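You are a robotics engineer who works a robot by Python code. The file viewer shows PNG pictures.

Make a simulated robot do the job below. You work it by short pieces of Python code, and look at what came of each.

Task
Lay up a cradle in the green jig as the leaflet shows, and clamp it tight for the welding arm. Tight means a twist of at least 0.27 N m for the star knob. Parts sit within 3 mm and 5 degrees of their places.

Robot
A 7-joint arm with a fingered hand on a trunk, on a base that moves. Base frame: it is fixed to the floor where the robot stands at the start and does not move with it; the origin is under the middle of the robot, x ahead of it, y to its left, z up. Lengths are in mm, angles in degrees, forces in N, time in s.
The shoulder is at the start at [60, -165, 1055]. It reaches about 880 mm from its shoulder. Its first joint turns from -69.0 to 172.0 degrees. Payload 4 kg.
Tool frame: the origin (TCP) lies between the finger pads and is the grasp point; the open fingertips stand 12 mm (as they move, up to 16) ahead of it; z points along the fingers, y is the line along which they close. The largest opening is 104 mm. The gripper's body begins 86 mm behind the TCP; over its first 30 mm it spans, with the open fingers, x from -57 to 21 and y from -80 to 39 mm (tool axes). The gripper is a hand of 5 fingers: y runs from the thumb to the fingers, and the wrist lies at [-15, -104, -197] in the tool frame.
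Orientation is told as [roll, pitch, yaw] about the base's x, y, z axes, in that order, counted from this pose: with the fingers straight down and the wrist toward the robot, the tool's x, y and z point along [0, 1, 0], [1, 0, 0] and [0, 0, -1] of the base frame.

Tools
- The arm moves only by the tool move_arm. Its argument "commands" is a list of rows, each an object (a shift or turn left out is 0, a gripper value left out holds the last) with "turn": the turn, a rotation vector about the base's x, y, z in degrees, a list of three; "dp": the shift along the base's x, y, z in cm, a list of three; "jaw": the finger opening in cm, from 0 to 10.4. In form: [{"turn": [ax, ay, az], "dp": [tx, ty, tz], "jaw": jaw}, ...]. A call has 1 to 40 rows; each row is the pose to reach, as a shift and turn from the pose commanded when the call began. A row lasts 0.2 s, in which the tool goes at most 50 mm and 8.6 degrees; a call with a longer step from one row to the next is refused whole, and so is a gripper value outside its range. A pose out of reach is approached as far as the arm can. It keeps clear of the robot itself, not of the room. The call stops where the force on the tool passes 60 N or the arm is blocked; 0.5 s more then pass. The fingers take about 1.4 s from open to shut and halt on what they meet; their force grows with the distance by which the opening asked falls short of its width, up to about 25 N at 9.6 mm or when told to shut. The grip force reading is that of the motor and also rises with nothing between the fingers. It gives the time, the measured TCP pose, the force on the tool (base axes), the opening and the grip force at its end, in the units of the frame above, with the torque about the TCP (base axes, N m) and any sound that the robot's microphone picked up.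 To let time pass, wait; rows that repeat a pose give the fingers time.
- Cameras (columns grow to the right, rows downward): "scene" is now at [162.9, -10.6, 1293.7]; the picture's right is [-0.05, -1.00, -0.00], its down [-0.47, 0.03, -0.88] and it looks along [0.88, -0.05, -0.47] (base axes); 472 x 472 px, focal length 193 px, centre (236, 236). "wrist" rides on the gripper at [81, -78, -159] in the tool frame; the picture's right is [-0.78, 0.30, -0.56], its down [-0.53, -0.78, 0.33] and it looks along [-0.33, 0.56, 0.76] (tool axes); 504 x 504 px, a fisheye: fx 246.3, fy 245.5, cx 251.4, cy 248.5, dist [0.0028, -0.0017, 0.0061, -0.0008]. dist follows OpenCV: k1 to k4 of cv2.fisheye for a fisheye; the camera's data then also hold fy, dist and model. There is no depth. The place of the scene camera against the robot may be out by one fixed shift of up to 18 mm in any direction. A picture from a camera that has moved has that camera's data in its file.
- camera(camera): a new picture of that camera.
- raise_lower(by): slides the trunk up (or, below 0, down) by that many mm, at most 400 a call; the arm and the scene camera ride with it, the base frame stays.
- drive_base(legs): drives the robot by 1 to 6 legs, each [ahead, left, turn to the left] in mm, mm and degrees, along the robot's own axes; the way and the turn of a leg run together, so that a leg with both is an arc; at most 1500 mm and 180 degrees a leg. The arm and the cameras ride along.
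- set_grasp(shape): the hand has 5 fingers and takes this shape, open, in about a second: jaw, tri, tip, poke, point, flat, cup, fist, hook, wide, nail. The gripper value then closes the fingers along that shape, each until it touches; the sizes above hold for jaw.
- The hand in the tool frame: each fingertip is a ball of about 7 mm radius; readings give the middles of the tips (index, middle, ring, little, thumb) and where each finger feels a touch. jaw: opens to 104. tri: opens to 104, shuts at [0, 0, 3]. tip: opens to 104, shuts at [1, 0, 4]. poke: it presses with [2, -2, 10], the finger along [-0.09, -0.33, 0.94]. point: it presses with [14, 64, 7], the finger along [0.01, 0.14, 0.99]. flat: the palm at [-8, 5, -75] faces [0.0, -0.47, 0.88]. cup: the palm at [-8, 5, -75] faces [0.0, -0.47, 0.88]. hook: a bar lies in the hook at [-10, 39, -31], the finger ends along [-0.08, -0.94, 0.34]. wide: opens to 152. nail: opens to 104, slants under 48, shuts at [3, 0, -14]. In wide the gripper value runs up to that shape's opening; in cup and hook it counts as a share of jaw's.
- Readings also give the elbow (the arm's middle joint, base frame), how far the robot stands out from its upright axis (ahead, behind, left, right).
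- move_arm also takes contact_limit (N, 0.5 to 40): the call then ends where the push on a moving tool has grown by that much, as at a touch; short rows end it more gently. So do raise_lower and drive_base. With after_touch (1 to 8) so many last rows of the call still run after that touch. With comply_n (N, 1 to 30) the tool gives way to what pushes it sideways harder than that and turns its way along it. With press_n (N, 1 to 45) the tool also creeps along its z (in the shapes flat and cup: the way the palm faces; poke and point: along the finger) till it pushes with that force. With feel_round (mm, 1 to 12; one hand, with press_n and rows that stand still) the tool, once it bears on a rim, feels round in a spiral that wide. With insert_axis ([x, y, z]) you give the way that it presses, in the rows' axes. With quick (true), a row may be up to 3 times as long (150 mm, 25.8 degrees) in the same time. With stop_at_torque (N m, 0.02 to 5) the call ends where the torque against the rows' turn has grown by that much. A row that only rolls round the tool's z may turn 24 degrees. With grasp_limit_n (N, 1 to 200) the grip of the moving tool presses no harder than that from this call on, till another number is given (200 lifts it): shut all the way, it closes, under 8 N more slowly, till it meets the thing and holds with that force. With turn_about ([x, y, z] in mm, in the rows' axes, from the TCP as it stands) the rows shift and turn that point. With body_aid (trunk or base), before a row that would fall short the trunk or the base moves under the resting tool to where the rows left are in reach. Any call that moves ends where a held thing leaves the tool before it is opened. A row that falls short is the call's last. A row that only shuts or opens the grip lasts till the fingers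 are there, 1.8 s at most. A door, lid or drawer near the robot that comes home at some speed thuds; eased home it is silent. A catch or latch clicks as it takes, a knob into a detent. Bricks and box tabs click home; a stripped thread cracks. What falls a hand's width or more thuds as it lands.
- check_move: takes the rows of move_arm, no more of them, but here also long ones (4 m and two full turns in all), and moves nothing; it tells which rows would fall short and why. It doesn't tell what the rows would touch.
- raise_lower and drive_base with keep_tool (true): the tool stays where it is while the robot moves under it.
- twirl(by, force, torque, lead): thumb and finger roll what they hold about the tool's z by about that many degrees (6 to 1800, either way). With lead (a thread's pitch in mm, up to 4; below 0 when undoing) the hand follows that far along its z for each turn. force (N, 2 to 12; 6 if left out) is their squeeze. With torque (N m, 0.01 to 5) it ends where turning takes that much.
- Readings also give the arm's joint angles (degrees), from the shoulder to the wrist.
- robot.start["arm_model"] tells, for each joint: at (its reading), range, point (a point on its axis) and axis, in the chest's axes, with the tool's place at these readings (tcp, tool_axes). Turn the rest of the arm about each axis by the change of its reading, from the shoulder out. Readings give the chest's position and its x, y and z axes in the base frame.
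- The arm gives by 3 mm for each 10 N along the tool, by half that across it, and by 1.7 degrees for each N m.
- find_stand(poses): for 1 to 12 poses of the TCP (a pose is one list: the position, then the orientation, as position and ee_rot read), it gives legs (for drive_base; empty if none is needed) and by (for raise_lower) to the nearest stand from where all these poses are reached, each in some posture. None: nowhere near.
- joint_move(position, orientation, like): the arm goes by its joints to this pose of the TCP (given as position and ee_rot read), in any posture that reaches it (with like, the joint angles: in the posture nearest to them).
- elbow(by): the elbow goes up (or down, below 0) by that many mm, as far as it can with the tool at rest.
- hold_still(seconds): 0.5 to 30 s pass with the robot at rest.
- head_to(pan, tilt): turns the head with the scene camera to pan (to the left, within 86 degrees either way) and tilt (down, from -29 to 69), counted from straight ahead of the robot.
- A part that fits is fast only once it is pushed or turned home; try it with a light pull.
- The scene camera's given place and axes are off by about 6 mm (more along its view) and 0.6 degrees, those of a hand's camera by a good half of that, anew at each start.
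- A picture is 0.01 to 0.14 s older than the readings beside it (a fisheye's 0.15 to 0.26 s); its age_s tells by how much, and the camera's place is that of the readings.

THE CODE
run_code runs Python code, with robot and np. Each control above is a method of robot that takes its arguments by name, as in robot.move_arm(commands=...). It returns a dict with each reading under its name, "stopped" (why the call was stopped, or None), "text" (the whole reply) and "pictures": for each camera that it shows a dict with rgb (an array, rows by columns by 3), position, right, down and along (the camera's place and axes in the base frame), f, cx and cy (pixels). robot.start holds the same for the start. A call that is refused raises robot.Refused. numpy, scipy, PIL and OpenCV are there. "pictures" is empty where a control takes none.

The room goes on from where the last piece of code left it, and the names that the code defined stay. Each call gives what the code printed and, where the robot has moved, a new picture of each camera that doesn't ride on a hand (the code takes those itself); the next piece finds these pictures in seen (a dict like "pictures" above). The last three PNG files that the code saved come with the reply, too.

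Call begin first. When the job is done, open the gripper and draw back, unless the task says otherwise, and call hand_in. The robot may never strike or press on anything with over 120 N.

Request:
begin()

```text
The code runs in /workdir/runs/start0.
time_s: 0.0
position: [385.7, -350.8, 1043.1]
ee_rot: [0.0, 0.0, 0.0]
ft_force: [0.2, 0.4, -0.1]
ft_torque: [0.02, 0.02, 0.0]
opening: 103.4
finger_force: 0.1
shape: jaw
fingertips: [[6.3, 57.9, 3.8], [-10.7, 58.9, 3.6], [-28.0, 59.4, 0.5], [-42.6, 57.4, -18.7], [0.6, -58.5, 1.3]]
joint angles: [35.6, 120.0, -15.1, 123.0, 108.7, -61.4, 24.4]
elbow: [-19.7, -462.8, 1198.9]
trunk travel left (down, up): [-550.0, 360.0]
robot x, y, heading: [2.6, -2.8, -0.1]
stands out: [462.0, 240.0, 240.0, 544.0]
chest position: [0.1, -4.1, 1055.2]
chest axes: [[1.0, 0.0, -0.0006], [0.0, 1.0, 0.0036], [0.0006, -0.0036, 1.0]]
head pan, tilt: [-3.0, 27.9]
at 0 s; pictures: scene
```

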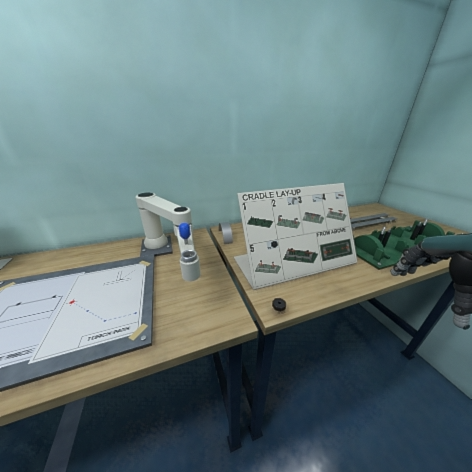

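```python
from PIL import Image
import cv2
print(robot.start.keys())
print(robot.start['arm_model'])
s=robot.start['pictures']['scene']
print({k:v for k,v in s.items() if k!='rgb'})
def save(p,name,crop=None,scale=2):
    im=Image.fromarray(p['rgb'] if isinstance(p,dict) else p)
    if crop: im=im.crop(crop)
    im=im.resize((int(im.width*scale),int(im.height*scale)),Image.BICUBIC)
    im.save(name)
save(s,'a.png',(220,160,472,330),4)
r=robot.camera(camera='wrist')
print(r.keys())
w=r['pictures']['wrist']
print({k:v for k,v in w.items() if k!='rgb'})
save(w,'b.png')
```

```text
dict_keys(['stopped', 'text', 'time_s', 'position', 'ee_rot', 'ft_force', 'ft_torque', 'opening', 'finger_force', 'shape', 'fingertips', 'joint angles', 'elbow', 'trunk travel left (down, up)', 'robot x, y, heading', 'stands out', 'chest position', 'chest axes', 'head pan, tilt', 'pictures', 'arm_model'])
{'at': [35.64, 119.97, -15.07, 123.01, 108.75, -61.35, 24.43], 'range': [[-66.0, 170.0], [-23.0, 147.0], [-147.0, 147.0], [2.0, 144.0], [-164.0, 164.0], [-115.0, 115.0], [-172.0, 172.0]], 'point': [[59.4, -91.2, 0.3], [59.4, -161.2, 0.5], [29.6, -249.4, 42.2], [-21.4, -457.8, 147.2], [78.6, -436.5, 168.1], [280.2, -357.4, 189.0], [313.4, -357.7, 145.1]], 'axis': [[0.0, -1.0, 0.0036], [-0.8123, -0.0021, -0.5832], [-0.2914, -0.8648, 0.4089], [-0.2766, 0.4854, 0.8294], [0.9267, 0.3633, 0.0964], [0.33, -0.909, 0.2545], [0.6023, -0.0049, -0.7982]], 'slides': [False, False, False, False, False, False, False], 'tcp': [384.8, -343.6, -8.2], 'tool_axes': [[0.0002, 1.0, -0.0059], [1.0, -0.0002, 0.0006], [0.0006, -0.0059, -1.0]]}
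{'position': array([ 162.9,  -10.6, 1293.7]), 'right': array([-0.053 , -0.9986, -0.0036]), 'down': array([-0.4685,  0.0281, -0.883 ]), 'along': array([ 0.8818, -0.0451, -0.4694]), 'f': 193.4, 'cx': 236.0, 'cy': 236.0, 'age_s': 0.045}
dict_keys(['stopped', 'text', 'taken', 'pictures'])
{'position': array([ 307.1, -270.6, 1202.3]), 'right': array([ 0.2953, -0.778 ,  0.5546]), 'down': array([-0.7775, -0.533 , -0.3337]), 'along': array([ 0.5552, -0.3327, -0.7623]), 'f': 246.3, 'cx': 251.4, 'cy': 248.5, 'fy': 245.5, 'dist': array([ 0.0028, -0.0017,  0.0061, -0.0008]), 'model': 'fisheye', 'age_s': 0.19}
at 0 s; pictures: a.png, b.png
```

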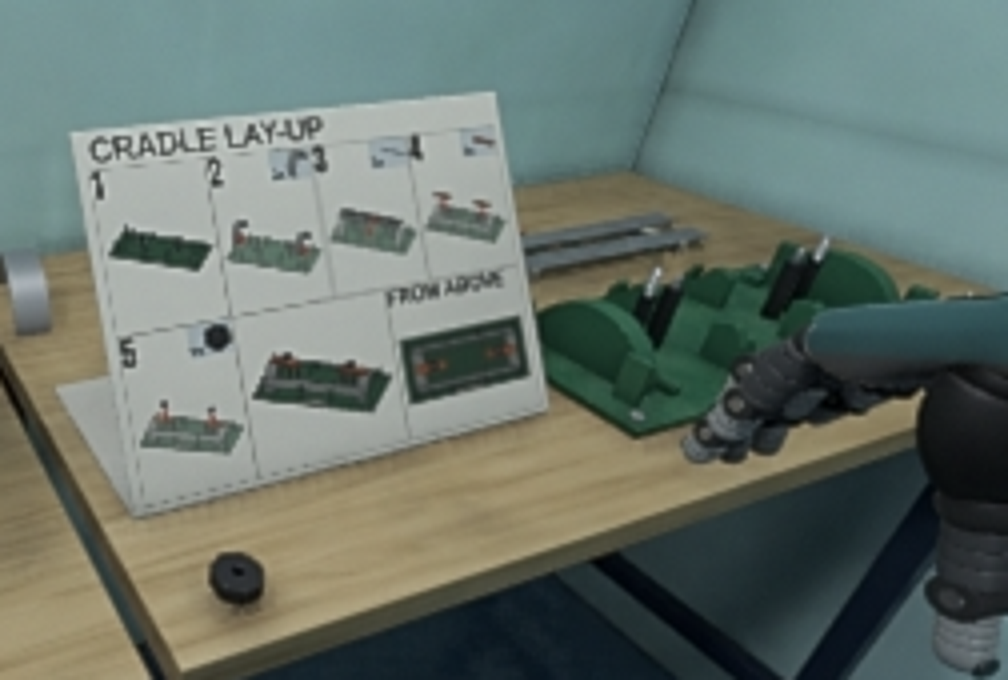

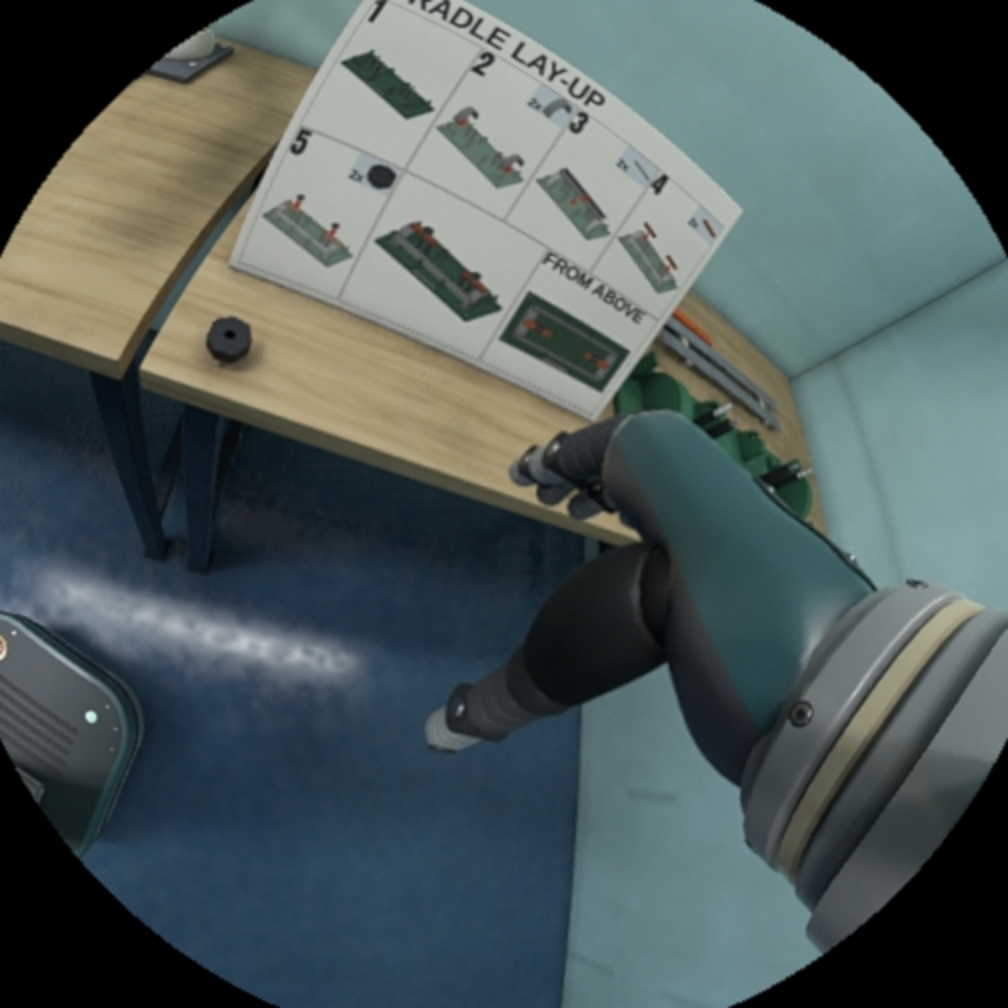

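```python
from scipy.spatial.transform import Rotation as Rot
np.set_printoptions(precision=2,suppress=True,linewidth=150)
def ray(p,u,v):
    if p.get('model')=='fisheye':
        x=(u-p['cx'])/p['f']; y=(v-p['cy'])/p['fy']
        td=np.hypot(x,y); k=p['dist']; t=td
        for _ in range(10):
            t=td/(1+k[0]*t**2+k[1]*t**4+k[2]*t**6+k[3]*t**8)
        s=np.sin(t)/max(td,1e-9)
        d=np.array([x*s,y*s,np.cos(t)])
    else:
        d=np.array([(u-p['cx'])/p['f'],(v-p['cy'])/p['f'],1.])
    D=d[0]*np.array(p['right'])+d[1]*np.array(p['down'])+d[2]*np.array(p['along'])
    return D/np.linalg.norm(D)
def onz(p,u,v,z):
    d=ray(p,u,v); o=np.array(p['position']); return o+d*(z-o[2])/d[2]
def proj(p,P):
    P=np.asarray(P,float)-np.array(p['position'])
    x=P@np.array(p['right']); y=P@np.array(p['down']); z=P@np.array(p['along'])
    if p.get('model')=='fisheye':
        r=np.hypot(x,y); t=np.arctan2(r,z); k=p['dist']
        td=t*(1+k[0]*t**2+k[1]*t**4+k[2]*t**6+k[3]*t**8)
        s=td/np.maximum(r,1e-9)
        return np.stack([p['cx']+p['f']*x*s,p['cy']+p['fy']*y*s],-1)
    return np.stack([p['cx']+p['f']*x/z,p['cy']+p['f']*y/z],-1)
def tri(obs):
    A=np.zeros((3,3));b=np.zeros(3)
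    for p,u,v in obs:
        d=ray(p,u,v);M=np.eye(3)-np.outer(d,d);A+=M;b+=M@np.array(p['position'])
    X=np.linalg.solve(A,b)
    return X,[np.round(proj(p,X)-[u,v],1) for p,u,v in obs]
def cam(c): return robot.camera(camera=c)['pictures'][c]
s0=s;w0=w
print(tri([(s0,220+237/4,160+572/4),(w0,230/2,335/2)]))
print(tri([(s0,220+135/4,160+517/4),(w0,231/2,266/2)]))
print(tri([(s0,220+549/4,160+412/4),(w0,595/2,418/2)]))
print(tri([(s0,220+495/4,160+92/4),(w0,743/2,211/2)]))
robot.head_to(pan=-45,tilt=30); s1=cam('scene'); save(s1,'a.png')
robot.head_to(pan=50,tilt=30); s2=cam('scene'); save(s2,'b.png')
robot.head_to(pan=-20,tilt=55); s3=cam('scene'); save(s3,'c.png')
```

```text
(array([ 527.67, -147.5 ,  884.13]), [array([0.9, 2.5]), array([ 1.4, -4. ])])
(array([603.7 , -88.85, 864.04]), [array([0.6, 2.3]), array([ 1.6, -3.5])])
(array([ 729.77, -494.85,  860.76]), [array([0.2, 0.5]), array([ 0.4, -0.6])])
(array([ 881.27, -456.23, 1123.52]), [array([-0.3,  0.6]), array([ 0.9, -0.3])])
at 5 s; pictures: scene, a.png, b.png, c.png
```

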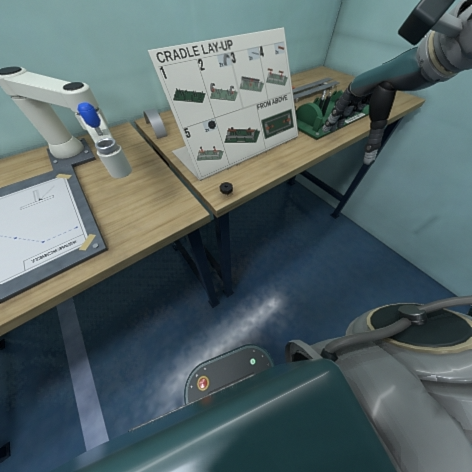

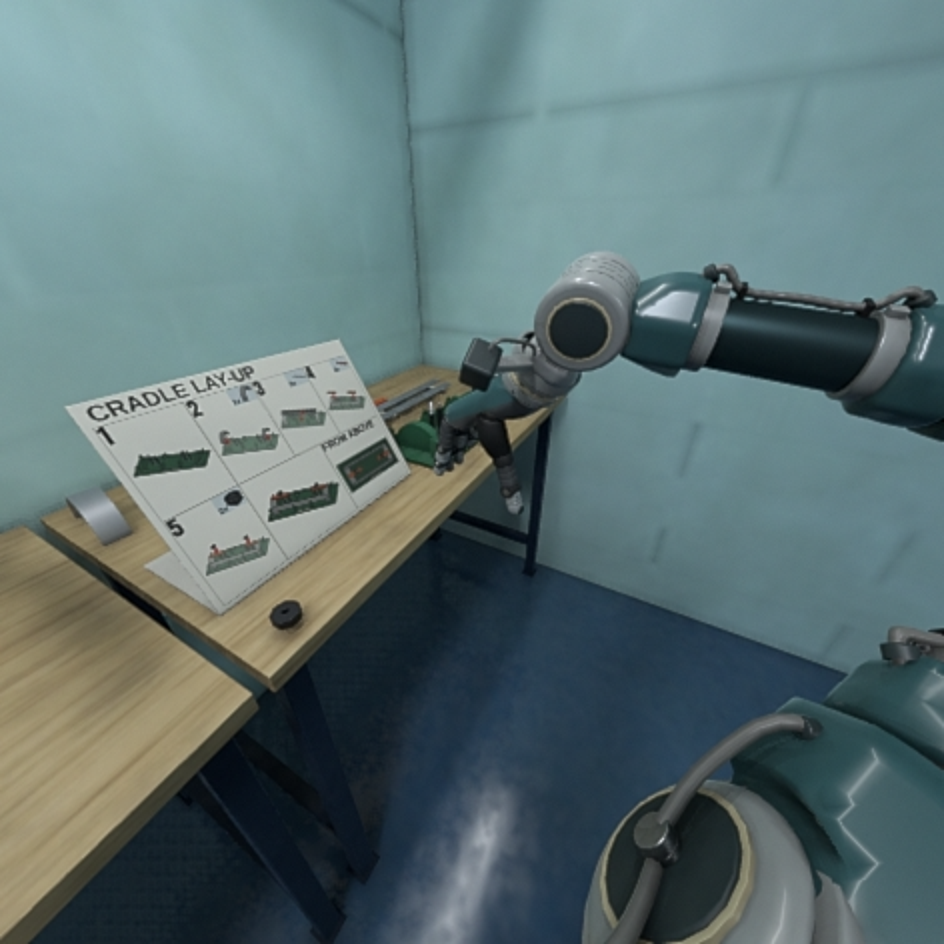

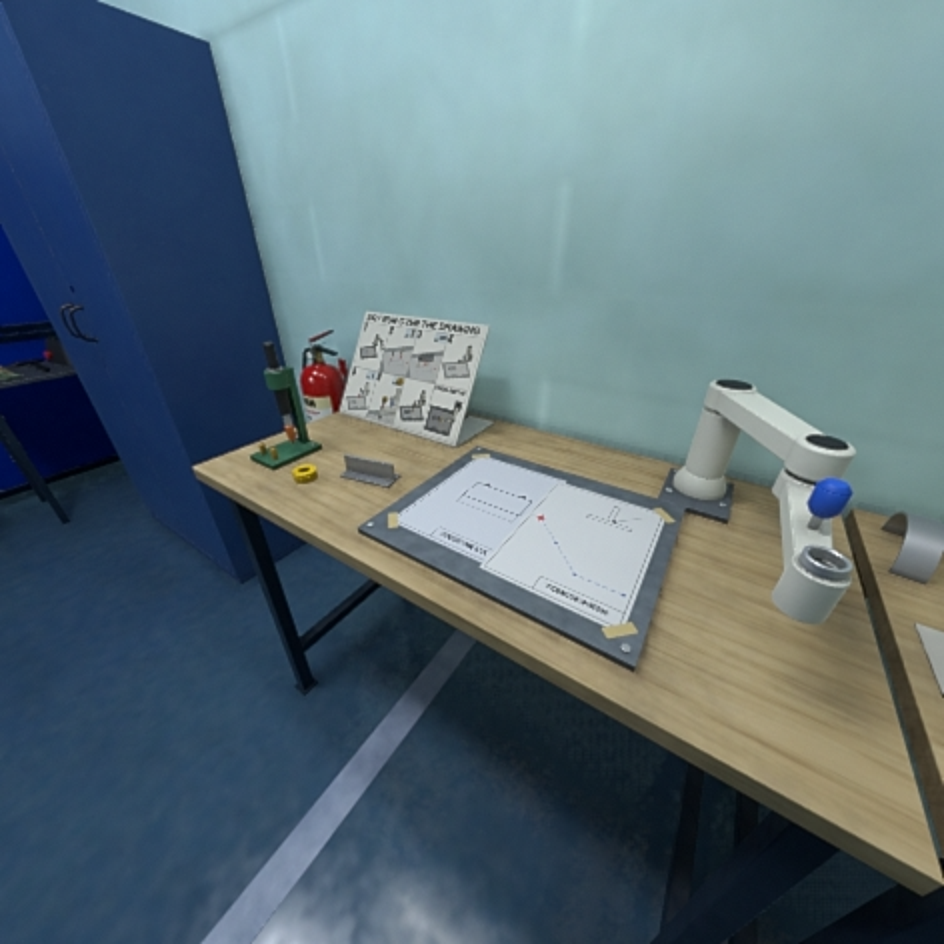

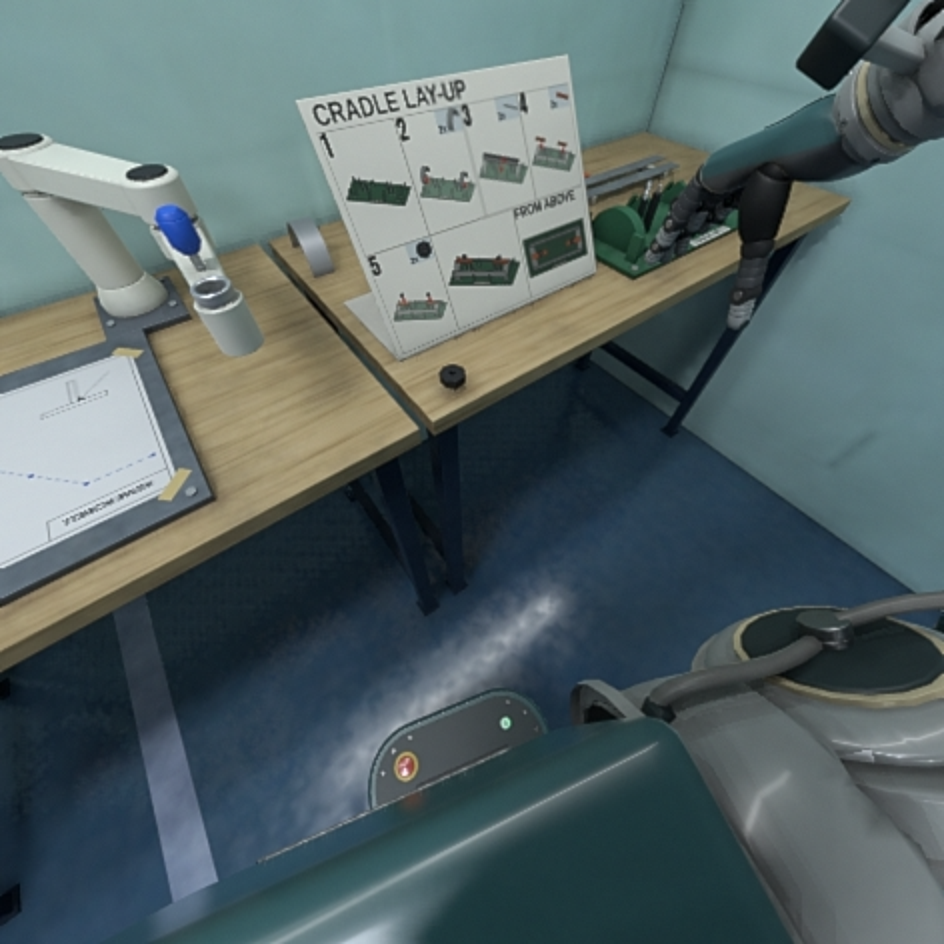

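```python
for n,(u,v) in dict(fl=(437,427),fr=(851,201),br=(648,132),bl=(268,243),jigFL=(634,277),arch=(322,276),knob=(453,385),lfl=(400,360),lfr=(596,273)).items():
    print(n,onz(s3,u/2,v/2,860))
for n,(u,v) in dict(leg=(670,433),wall1=(690,437),wall2=(940,592)).items():
    print(n,onz(s3,u/2,v/2,0))
for n,(u,v) in dict(leg=(530,573),wall1=(540,573),wall2=(840,675)).items():
    print(n,onz(s1,u/2,v/2,0))
```

```text
fl [ 468.77 -105.86  860.  ]
fr [  809.51 -1230.71   860.  ]
br [ 1412.82 -1083.91   860.  ]
bl [1075.52   75.32  860.  ]
jigFL [ 698.2  -561.07  860.  ]
arch [905.01 -12.94 860.  ]
knob [ 537.79 -151.11  860.  ]
lfl [618.03 -92.59 860.  ]
lfr [ 735.31 -501.84  860.  ]
leg [  850.16 -1178.79     0.  ]
wall1 [  803.03 -1243.63     0.  ]
wall2 [  -10.79 -1579.35     0.  ]
leg [  860.29 -1182.22     0.  ]
wall1 [  827.98 -1214.47     0.  ]
wall2 [ -201.21 -1555.36     0.  ]
at 5 s; pictures: none, as the robot has not moved
```

```python
import time
R0=np.array([[0,1,0],[1,0,0],[0,0,-1.]]).T
def rpy2R(e): return Rot.from_euler('xyz',e,degrees=True).as_matrix()@R0
def R2rpy(R): return Rot.from_matrix(R@R0.T).as_euler('xyz',degrees=True)
ST={}
def upd(r,show=True):
    ST.update({k:v for k,v in r.items() if k!='pictures'})
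    if show:
        print('t',r.get('time_s'),'stop',r.get('stopped'),'pos',r.get('position'),'rot',r.get('ee_rot'),'F',r.get('ft_force'),'T',r.get('ft_torque'),'open',r.get('opening'),'ff',r.get('finger_force'))
    return r
TH=np.radians(17);BO=np.array([469.,-106,0])
def RB(): return Rot.from_euler('z',TH).as_matrix()
def b2w(p): return RB()@np.asarray(p,float)+BO
def w2b(p): return RB().T@(np.asarray(p,float)-BO)
def drive_to(X,Y,head=None,**kw):
    x,y,h=ST['robot x, y, heading']
    if head is None: head=np.degrees(TH)
    t=b2w([X,Y,0]); d=t[:2]-[x,y]
    legs=[]
    dh=head-h
    if abs(dh)>0.7:
        legs.append([0,0,float(dh)]); h=head
    c,s_=np.cos(np.radians(h)),np.sin(np.radians(h))
    legs.append([float(c*d[0]+s_*d[1]),float(-s_*d[0]+c*d[1]),0])
    r=upd(robot.drive_base(legs=legs,**kw))
    x,y,h=r['robot x, y, heading']; print('base in bench',w2b([x,y,0]),h)
    return r
r=upd(robot.raise_lower(by=250))
r=drive_to(-380,-200)
print(r['text'])
robot.head_to(pan=0,tilt=50); s4=cam('scene'); save(s4,'a.png')
w1=cam('wrist'); save(w1,'b.png')
```

```text
t 8.9 stop None pos [387.2, -352.0, 1292.8] rot [0.1, 0.1, 0.0] F [-0.1, 0.2, 0.3] T [0.0, -0.01, -0.03] open 103.4 ff 0.0
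t 13.6 stop None pos [640.6, -628.7, 1294.9] rot [0.1, 0.1, 17.6] F [1.0, -0.2, -0.3] T [0.0, 0.0, 0.04] open 103.4 ff 0.1
base in bench [-380.58 -203.      0.  ] 17.6
time_s: 13.6
position: [640.6, -628.7, 1294.9]
ee_rot: [0.1, 0.1, 17.6]
ft_force: [1.0, -0.2, -0.3]
ft_torque: [0.0, 0.0, 0.04]
opening: 103.4
finger_force: 0.1
shape: jaw
fingertips: [[6.3, 57.9, 3.8], [-10.7, 58.9, 3.6], [-28.0, 59.4, 0.5], [-42.6, 57.4, -18.7], [0.6, -58.5, 1.3]]
joint angles: [35.5, 119.8, -14.7, 123.1, 108.7, -61.6, 24.7]
elbow: [290.0, -857.4, 1448.1]
trunk travel left (down, up): [-800.0, 110.0]
robot x, y, heading: [164.4, -411.4, 17.6]
stands out: [462.0, 240.0, 240.0, 545.0]
chest position: [169.4, -415.4, 1305.6]
chest axes: [[0.9533, 0.3021, -0.0007], [-0.3021, 0.9533, 0.0032], [0.0017, -0.0028, 1.0]]
head pan, tilt: [-20.0, 55.0]
at 15 s; pictures: scene, a.png, b.png
```

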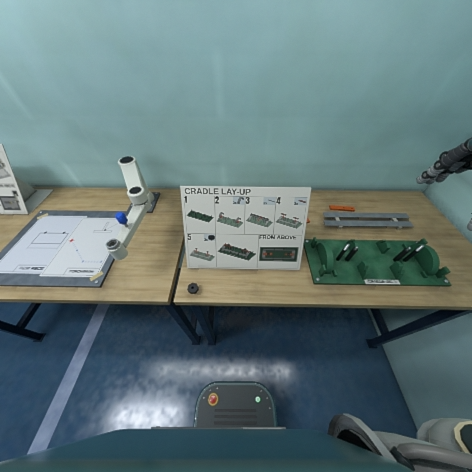

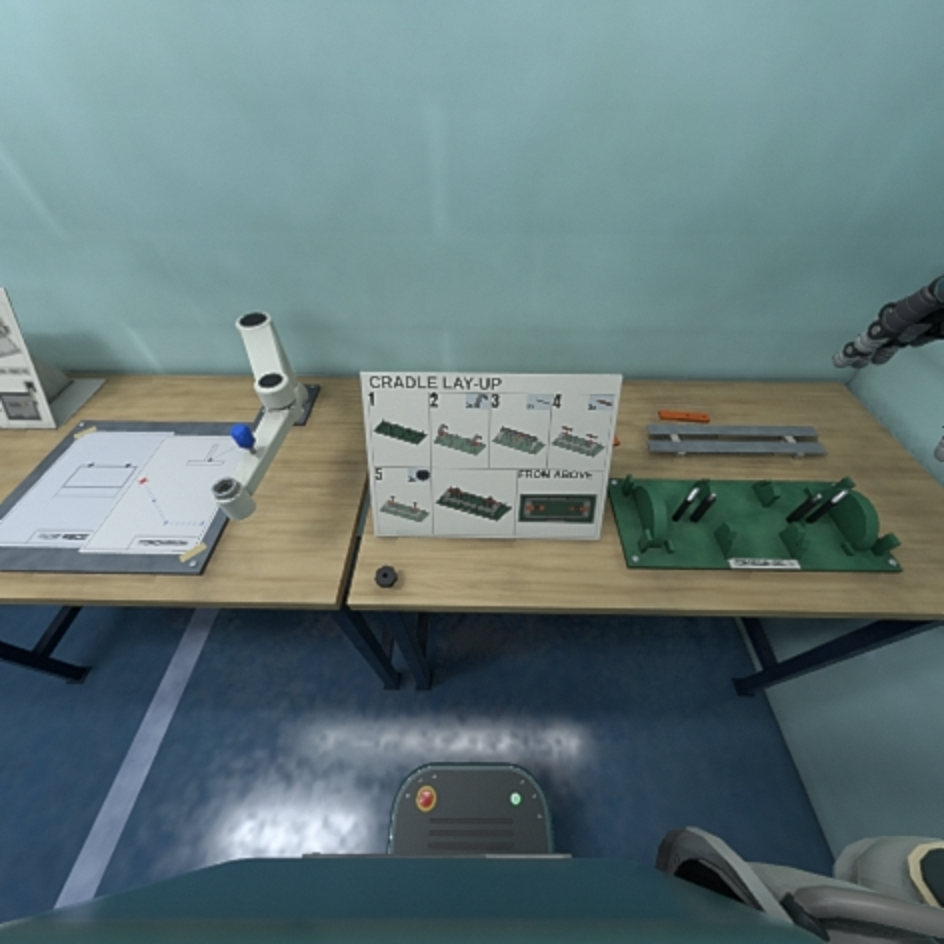

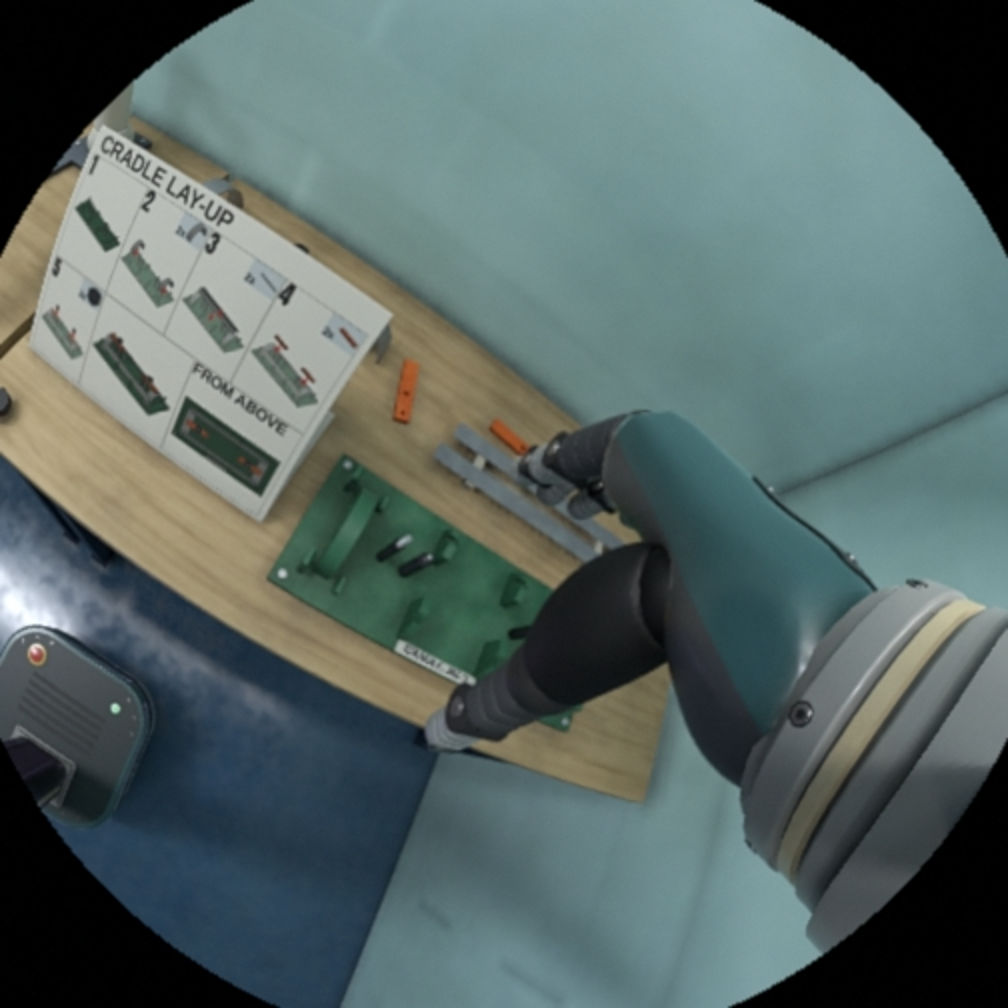

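```python
for n,(u,v) in dict(fl=(348,602),fr=(940,609),br=(838,382),bl2=(622,380),jigFL=(628,568),jigFR=(901,571),jigBL=(609,479),lfl=(374,535),lfr=(600,540),knob=(386,580)).items():
    print(n,w2b(onz(s4,u/2,v/2,860)))
def cur():
    return np.array(ST['position'],float),rpy2R(ST['ee_rot'])
def rows_to(P,R,jaw=None,step=40,ang=7,nmin=1,start=None):
    p,Rc=cur() if start is None else start
    dp=np.asarray(P,float)-p; rv=Rot.from_matrix(R@Rc.T).as_rotvec(degrees=True)
    n=int(max(nmin,np.ceil(np.linalg.norm(dp)/step),np.ceil(np.linalg.norm(rv)/ang)))
    rows=[]
    for i in range(1,n+1):
        row={'dp':[float(x) for x in dp*i/n/10],'turn':[float(x) for x in rv*i/n]}
        if jaw is not None: row['jaw']=jaw/10
        rows.append(row)
    return rows
def Rb(roll=0,pitch=0,yaw=0): return RB()@rpy2R([roll,pitch,yaw])
def chk(Pb,R):
    r=robot.check_move(commands=rows_to(b2w(Pb),R,step=60,ang=10)); print(r['text']); return r
CAMP=np.array([81,-78,-159.]);CAMR=np.array([[-0.78,0.30,-0.56],[-0.53,-0.78,0.33],[-0.33,0.56,0.76]]).T
P_,R_=np.array(robot.start['position']),rpy2R(robot.start['ee_rot'])
CAMP=R_.T@(w0['position']-P_);CAMR=R_.T@np.array([w0['right'],w0['down'],w0['along']]).T
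print(CAMP,CAMR)
# leaflet corners
obs={'tl':[(s4,360/2,372/2),(s3,297/2,100/2),(s1,65/2,405/2),(w1,101/2,125/2)],'tr':[(s4,622/2,374/2),(s3,568/2,55/2),(w1,392/2,317/2),(w0,743/2,211/2)],
'bl':[(s4,374/2,535/2),(s3,400/2,360/2),(w1,30/2,347/2),(w0,231/2,266/2)],'br':[(s4,600/2,540/2),(s3,596/2,273/2),(w1,263/2,521/2),(w0,595/2,418/2)]}
for k,o in obs.items():
    X,e=tri(o);print(k,w2b(X),e)
```

```text
fl [ 14.23   6.31 860.  ]
fr [   9.36 -983.32  860.  ]
br [  621.57 -1178.09   860.  ]
bl2 [ 628.23 -603.5   860.  ]
jigFL [  79.7  -482.96  860.  ]
jigFR [  77.18 -966.17  860.  ]
jigBL [ 284.57 -493.63  860.  ]
lfl [144.6  -15.51 860.  ]
lfr [ 136.49 -444.43  860.  ]
knob [ 54.02 -52.19 860.  ]
[  80.2  -78.6 -159.2] [[-0.78 -0.53 -0.33]
 [ 0.3  -0.78  0.56]
 [-0.55  0.33  0.76]]
tl [ 271.88  -26.36 1134.07] [array([0.1, 1.5]), array([ 0.4, -1.1]), array([1.2, 1.8]), array([ 1.2, -3.3])]
tr [ 272.95 -440.42 1128.18] [array([0.2, 2.1]), array([-0.2,  0.9]), array([ 1.4, -2.1]), array([ 1. , -1.2])]
bl [129.69 -23.67 868.7 ] [array([1. , 2.3]), array([0.4, 1.5]), array([ 0.2, -2.3]), array([ 1.4, -3.8])]
br [ 128.16 -441.    868.55] [array([0.1, 0.8]), array([-0.1,  0.3]), array([ 0.2, -0.7]), array([ 0.6, -0.6])]
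at 15 s; pictures: none, as the robot has not moved
```

```python
LO=np.array([129,-24,866.]);LU=np.array([0,-1,0.]);LV=np.array([143,0,264.]);LH=np.linalg.norm(LV);LV/=LH
LN=np.array([-LV[2],0,LV[0]])
HB=np.array([[x,y,z] for x in(-58,28) for y in(-52,41) for z in(-129,-12)])
def leafpose(u,v,d,R):
    c=LO+LU*u+LV*v+LN*d
    Rl=RB().T@R
    P=c-Rl@CAMP
    pts=P+HB@Rl.T
    return P,((pts-LO)@LN).min(),pts[:,2].min()
for pitch,yaw in[(0,0),(-10,0),(-20,0),(-10,-15),(0,-15)]:
  R=Rb(0,pitch,yaw)
  for u,v in[(150,200),(310,200),(100,80),(310,80)]:
    print(pitch,yaw,u,v,leafpose(u,v,200,R), np.degrees(np.arccos(-(RB()@LN)@(R@CAMR[:,2]))))
```

```text
0 0 150 200 (array([ 127.  , -254.2 ,  977.92]), np.float64(24.72780133700307), np.float64(989.9150230155053)) 31.651725393595715
0 0 310 200 (array([ 127.  , -414.2 ,  977.92]), np.float64(24.72780133700307), np.float64(989.9150230155053)) 31.651725393595715
0 0 100 80 (array([  69.84, -204.2 ,  872.4 ]), np.float64(24.72780133700309), np.float64(884.3999870310925)) 31.651725393595715
0 0 310 80 (array([  69.84, -414.2 ,  872.4 ]), np.float64(24.72780133700309), np.float64(884.3999870310925)) 31.651725393595715
-10 0 150 200 (array([ 153.45, -254.2 ,  993.98]), np.float64(14.80658939398515), np.float64(996.7703632980487)) 24.66043342293495
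-10 0 310 200 (array([ 153.45, -414.2 ,  993.98]), np.float64(14.80658939398515), np.float64(996.7703632980487)) 24.66043342293495
-10 0 100 80 (array([  96.29, -204.2 ,  888.47]), np.float64(14.806589393985192), np.float64(891.2553273136358)) 24.66043342293495
-10 0 310 80 (array([  96.29, -414.2 ,  888.47]), np.float64(14.806589393985192), np.float64(891.2553273136358)) 24.66043342293495
-20 0 150 200 (array([ 176.71, -254.2 , 1014.4 ]), np.float64(10.51238551984367), np.float64(1007.8900050482824)) 20.161275400909233
-20 0 310 200 (array([ 176.71, -414.2 , 1014.4 ]), np.float64(10.51238551984367), np.float64(1007.8900050482824)) 20.161275400909233
-20 0 100 80 (array([ 119.55, -204.2 ,  908.88]), np.float64(10.512385519843686), np.float64(902.3749690638696)) 20.161275400909233
-20 0 310 80 (array([ 119.55, -414.2 ,  908.88]), np.float64(10.512385519843686), np.float64(902.3749690638696)) 20.161275400909233
-10 -15 150 200 (array([ 129.11, -278.66,  993.98]), np.float64(30.98088652234722), np.float64(996.7703632980487)) 35.63610661670757
-10 -15 310 200 (array([ 129.11, -438.66,  993.98]), np.float64(30.98088652234722), np.float64(996.7703632980487)) 35.63610661670757
-10 -15 100 80 (array([  71.96, -228.66,  888.47]), np.float64(30.980886522347237), np.float64(891.2553273136358)) 35.63610661670757
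-10 -15 310 80 (array([  71.96, -438.66,  888.47]), np.float64(30.980886522347237), np.float64(891.2553273136358)) 35.63610661670757
0 -15 150 200 (array([ 103.56, -271.81,  977.92]), np.float64(40.19070041635507), np.float64(989.9150230155053)) 40.63232111405174
0 -15 310 200 (array([ 103.56, -431.81,  977.92]), np.float64(40.19070041635507), np.float64(989.9150230155053)) 40.63232111405174
0 -15 100 80 (array([  46.41, -221.81,  872.4 ]), np.float64(40.190700416355085), np.float64(884.3999870310925)) 40.63232111405174
0 -15 310 80 (array([  46.41, -431.81,  872.4 ]), np.float64(40.190700416355085), np.float64(884.3999870310925)) 40.63232111405174
at 15 s; pictures: none, as the robot has not moved
```

```python
def go(Pb,R=None,jaw=None,step=40,ang=7,hold=0,show=True,**kw):
    if R is None: R=cur()[1]
    rows=rows_to(b2w(Pb),R,jaw,step,ang)
    rows+= [rows[-1]]*hold
    r=upd(robot.move_arm(commands=rows,**kw),False)
    if show: rep(r)
    return r
def rep(r):
    p,R=cur()
    print('t',r.get('time_s'),'stop',r.get('stopped'),'| Pb',w2b(p),'rpy_b',R2rpy(RB().T@R),'Fb',RB().T@np.array(r['ft_force']),'Tb',RB().T@np.array(r['ft_torque']),'open',r['opening'],'ff',r['finger_force'],'elb',w2b(r['elbow']).round())
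    ex=[l for l in r['text'].split('\n') if l.split(':')[0] not in ('time_s','position','ee_rot','ft_force','ft_torque','opening','finger_force','shape','fingertips','joint angles','elbow','trunk travel left (down, up)','robot x, y, heading','stands out','chest position','chest axes','head pan, tilt')]
    if ex: print('   ',ex)
def wcam(wait=True):
    if wait: robot.hold_still(seconds=0.5)
    return cam('wrist')
def ortho(p,O,U,V,w,h,sc):
    # bench-frame plane: O top-left, U right, V down
    uu,vv=np.meshgrid((np.arange(int(w*sc))+.5)/sc,(np.arange(int(h*sc))+.5)/sc)
    P=np.asarray(O,float)+uu[...,None]*np.asarray(U,float)+vv[...,None]*np.asarray(V,float)
    P=P@RB().T+BO
    q=proj(p,P).astype(np.float32)
    return cv2.remap(p['rgb'],q[...,0],q[...,1],cv2.INTER_CUBIC)
def leafimg(p,u0,v1,w,h,sc): return ortho(p,LO+LU*u0+LV*v1,LU,-LV,w,h,sc)
upd(robot.set_grasp(shape='fist'))
R=Rb(0,-10,0)
go([60,-420,1150],R)
P,_,_=leafpose(310,200,215,R); go(P+[-30,0,20],R); go(P,R)
L1=wcam(); save(L1,'a.png'); save(leafimg(L1,195,285,230,150,5),'b.png',scale=1)
```

```text
t 16.4 stop None pos [641.2, -630.1, 1294.5] rot [0.1, 0.0, 17.6] F [0.2, 0.1, -0.8] T [0.04, 0.03, -0.02] open 0.0 ff 0.1
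t 18.7 stop None | Pb [  60.35 -417.91 1150.4 ] rpy_b [ 0.  -9.8  0. ] Fb [ 0.51  0.99 -0.7 ] Tb [-0.01  0.01  0.03] open 0.0 ff 0.0 elb [-251. -674. 1439.]
    ["joints allow a turn about the tool's z of: [100.0, -30.0]"]
t 20.5 stop None | Pb [ 109.16 -414.22 1020.5 ] rpy_b [ -0.2 -10.    0.2] Fb [-0.2   0.37  0.2 ] Tb [-0.01  0.02 -0.01] open 0.0 ff 0.0 elb [-151. -655. 1389.]
    ["joints allow a turn about the tool's z of: [90.0, -190.0]"]
t 21.3 stop None | Pb [ 139.18 -413.88 1002.  ] rpy_b [  0.1 -10.1  -0.3] Fb [-0.5  -0.27  0.  ] Tb [ 0.03 -0.03 -0.01] open 0.0 ff 0.2 elb [-118. -630. 1394.]
    ["joints allow a turn about the tool's z of: [60.0, -150.0]"]
at 22 s; pictures: scene, a.png, b.png
```

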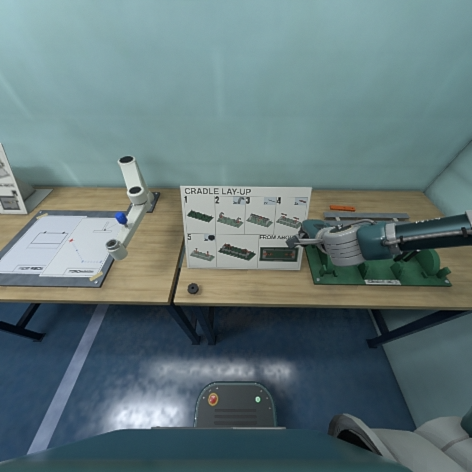

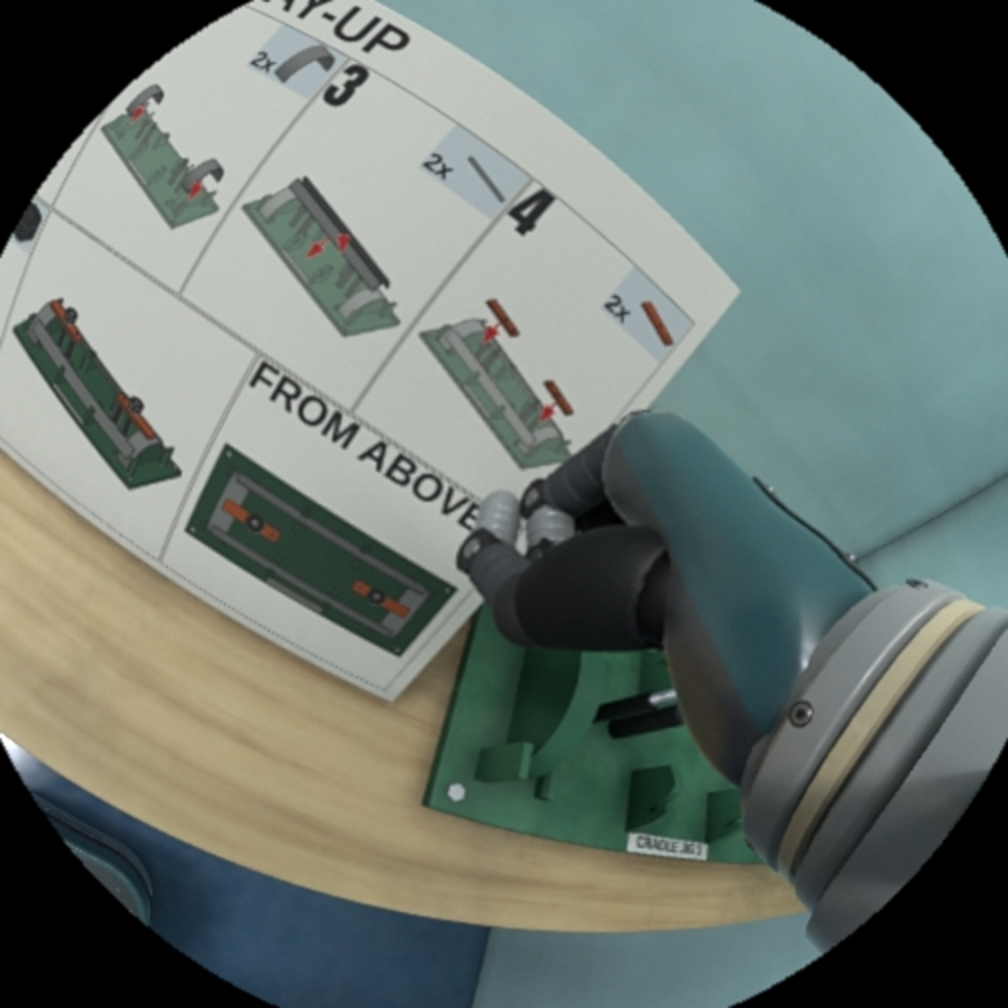

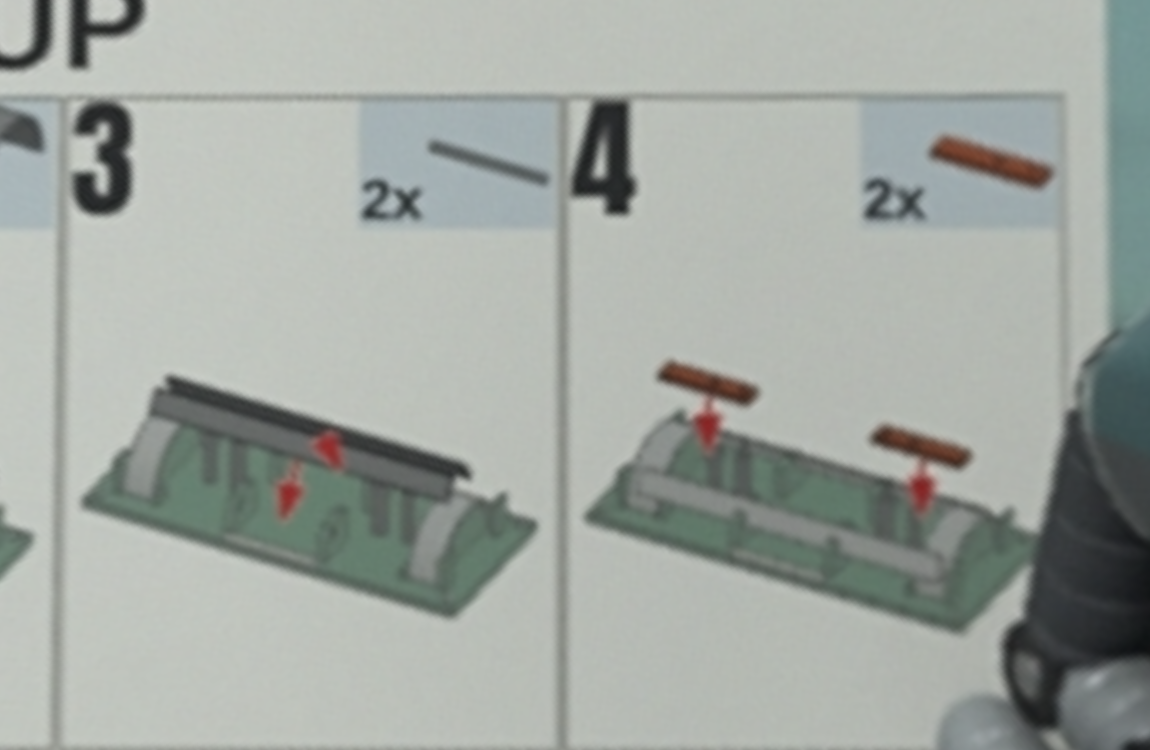

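```python
P,_,_=leafpose(140,200,215,R); go(P,R)
L2=wcam(); save(leafimg(L2,0,285,230,150,5),'a.png',scale=1)
P,_,_=leafpose(170,105,215,R); go(P,R)
L3=wcam(); save(leafimg(L3,0,140,280,140,5),'b.png',scale=1)
P,_,_=leafpose(350,105,215,R); go(P,R)
L4=wcam(); save(leafimg(L4,255,140,170,140,7),'c.png',scale=1)
```

```text
t 23.8 stop None | Pb [ 140.48 -306.99 1000.2 ] rpy_b [-0.  -9.9  0.2] Fb [0.37 0.2  0.2 ] Tb [-0.04  0.01  0.02] open 0.0 ff 0.0 elb [ -43. -543. 1404.]
    ['out of reach, approached as far as the arm can: row 4 (row 4: joint 1, 2 at its end (1 is at the shoulder); short by 29.0 mm and 0.0 degrees)', "joints allow a turn about the tool's z of: [0.0, -110.0]"]
t 24.7 stop None | Pb [ 139.55 -309.   1001.7 ] rpy_b [-0.  -9.9  0.2] Fb [ 1.03 -0.73  0.4 ] Tb [ 0.01 -0.02 -0.01] open 0.0 ff 0.0 elb [ -43. -543. 1404.]
    ['out of reach, approached as far as the arm can: row 1 (row 1: joint 1, 2 at its end (1 is at the shoulder); short by 34.0 mm and 0.0 degrees)', "joints allow a turn about the tool's z of: [0.0, -110.0]"]
t 26.7 stop None | Pb [  96.76 -454.45  919.4 ] rpy_b [ 0.2 -9.9 -0.2] Fb [-0.06 -0.19  0.3 ] Tb [-0.02 -0.03 -0.01] open 0.0 ff 0.0 elb [ -83. -607. 1384.]
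    ["joints allow a turn about the tool's z of: [10.0, -40.0]"]
at 27 s; pictures: scene, a.png, b.png, c.png
```

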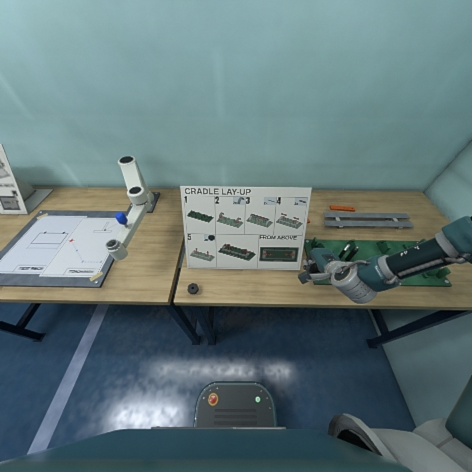

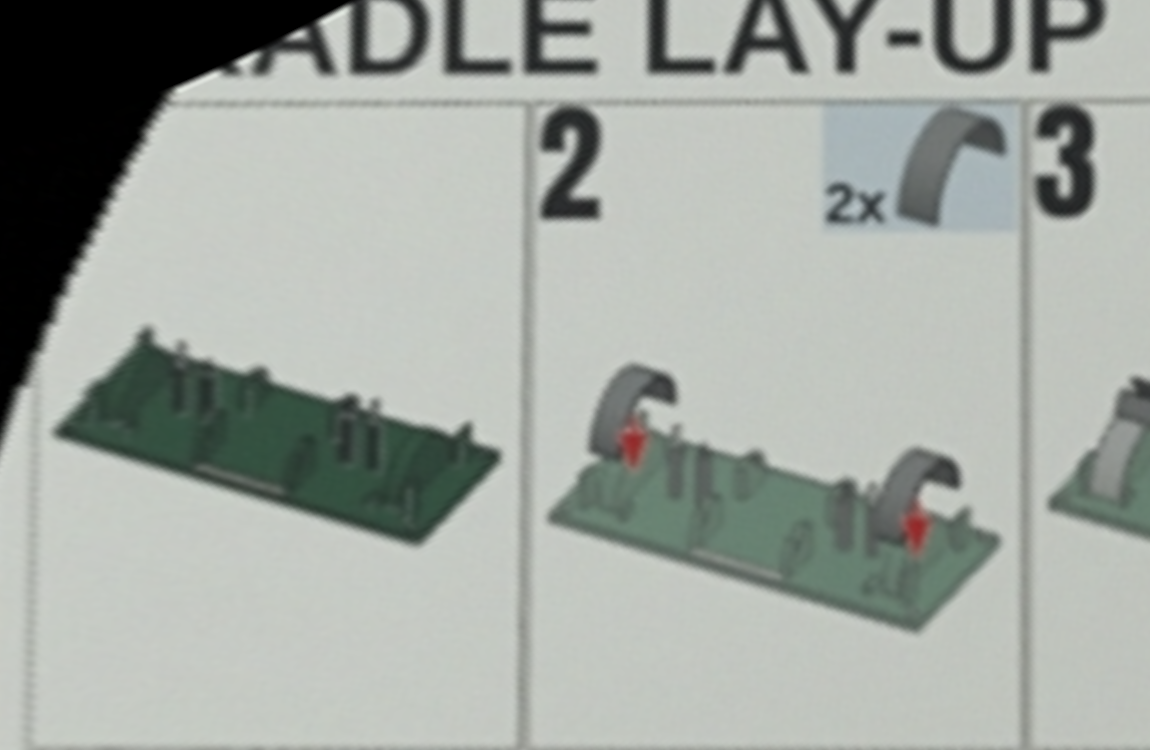

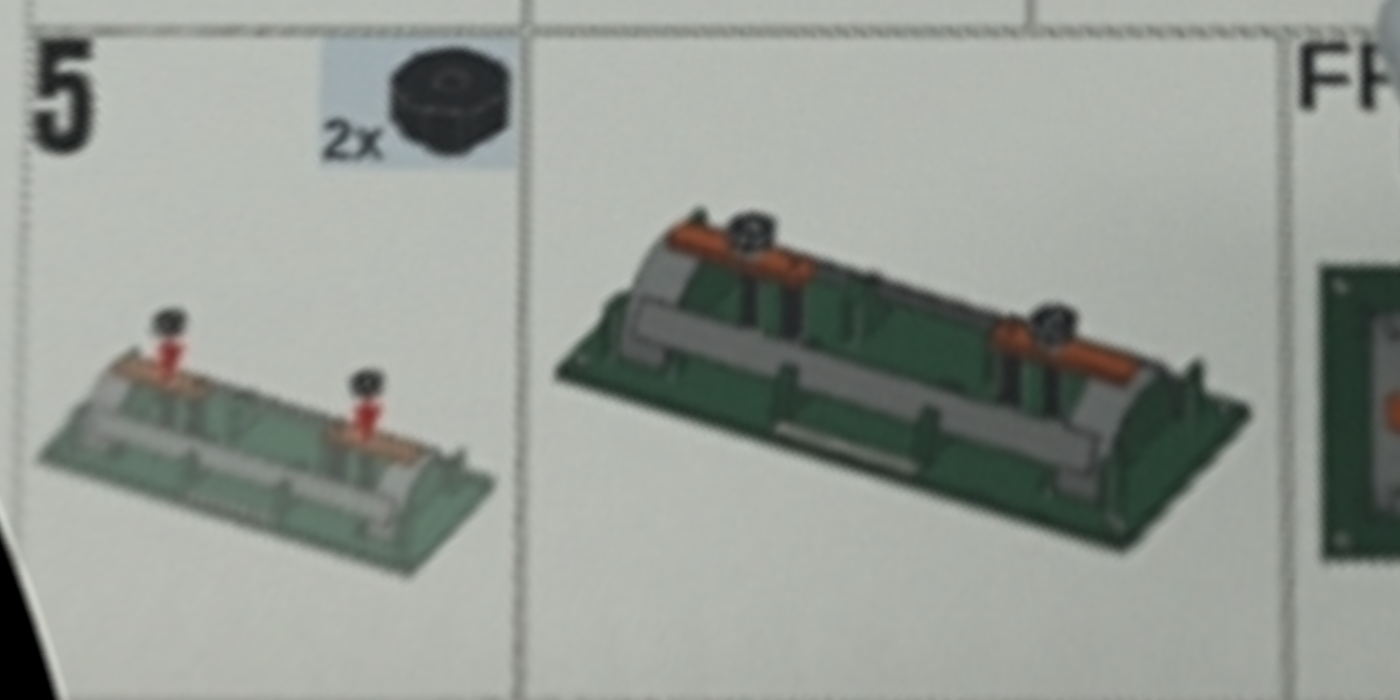

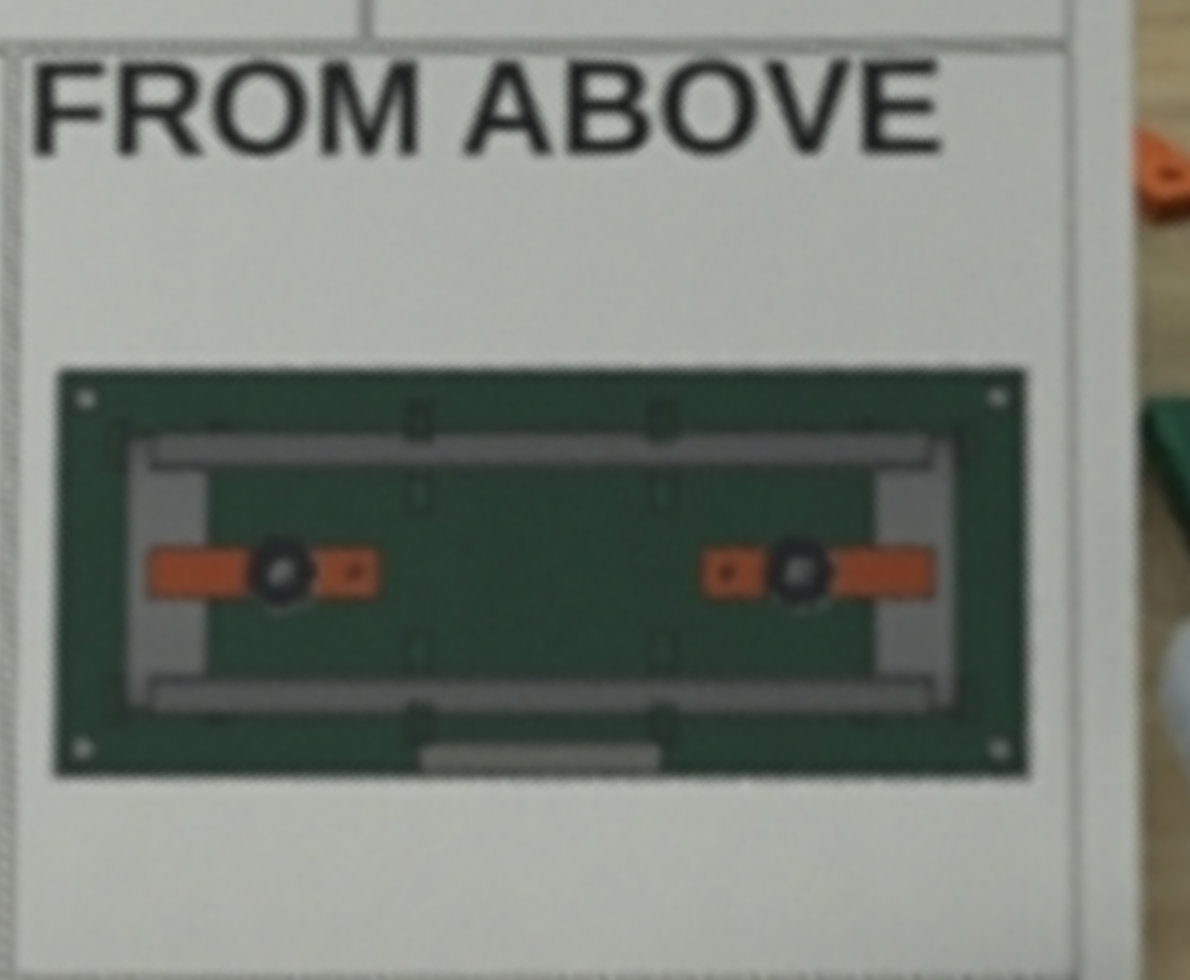

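```python
go([50,-500,1010],R); go([80,-520,1250],Rb(0,0,0))
r=drive_to(-300,-330)
go([300,-500,1230],Rb(0,0,0))
V1=wcam(); save(V1,'a.png')
def top(p,X0,X1,Y0,Y1,z,sc,grid=0):
    # picture: up = +X, left = +Y ; X0<X1, Y0<Y1
    im=ortho(p,[X1,Y1,z],[0,-1,0],[-1,0,0],Y1-Y0,X1-X0,sc).copy()
    if grid:
        for y in range(int(np.ceil(Y0/grid)*grid),int(Y1)+1,grid):
            u=int((Y1-y)*sc); cv2.line(im,(u,0),(u,12),(255,255,0),1); cv2.putText(im,str(y),(u+2,22),0,0.4,(255,255,0),1)
        for x in range(int(np.ceil(X0/grid)*grid),int(X1)+1,grid):
            v=int((X1-x)*sc); cv2.line(im,(0,v),(12,v),(255,255,0),1); cv2.putText(im,str(x),(14,v+4),0,0.4,(255,255,0),1)
    return im
save(top(V1,0,650,-1000,20,863,1.3,50),'b.png',scale=1)
```

```text
t 28.3 stop None | Pb [  51.28 -497.53 1010.7 ] rpy_b [ 0.1 -9.9 -0.2] Fb [ 0.18  0.26 -0.3 ] Tb [ 0.01  0.02 -0.02] open 0.0 ff 0.1 elb [-189. -642. 1464.]
    ["joints allow a turn about the tool's z of: [90.0, -330.0]"]
t 31.2 stop None | Pb [  77.86 -522.08 1247.5 ] rpy_b [-0.  -0.5  0.4] Fb [-0.14 -0.79 -0.3 ] Tb [-0.01  0.01  0.02] open 0.0 ff 0.0 elb [-325. -616. 1540.]
    ["joints allow a turn about the tool's z of: [150.0, -190.0]"]
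t 33.2 stop None pos [812.1, -678.8, 1246.8] rot [0.2, -0.3, 17.5] F [1.3, -0.3, 0.6] T [0.0, -0.01, -0.01] open 0.0 ff 0.1
base in bench [-296.24 -332.1     0.  ] 17.4
t 35.4 stop None | Pb [ 298.17 -497.52 1231.7 ] rpy_b [-0.2  0.1  0. ] Fb [0.09 0.29 0.4 ] Tb [-0.02 -0.   -0.03] open 0.0 ff 0.1 elb [ -54. -700. 1507.]
    ["joints allow a turn about the tool's z of: [60.0, -110.0]"]
at 36 s; pictures: scene, a.png, b.png
```

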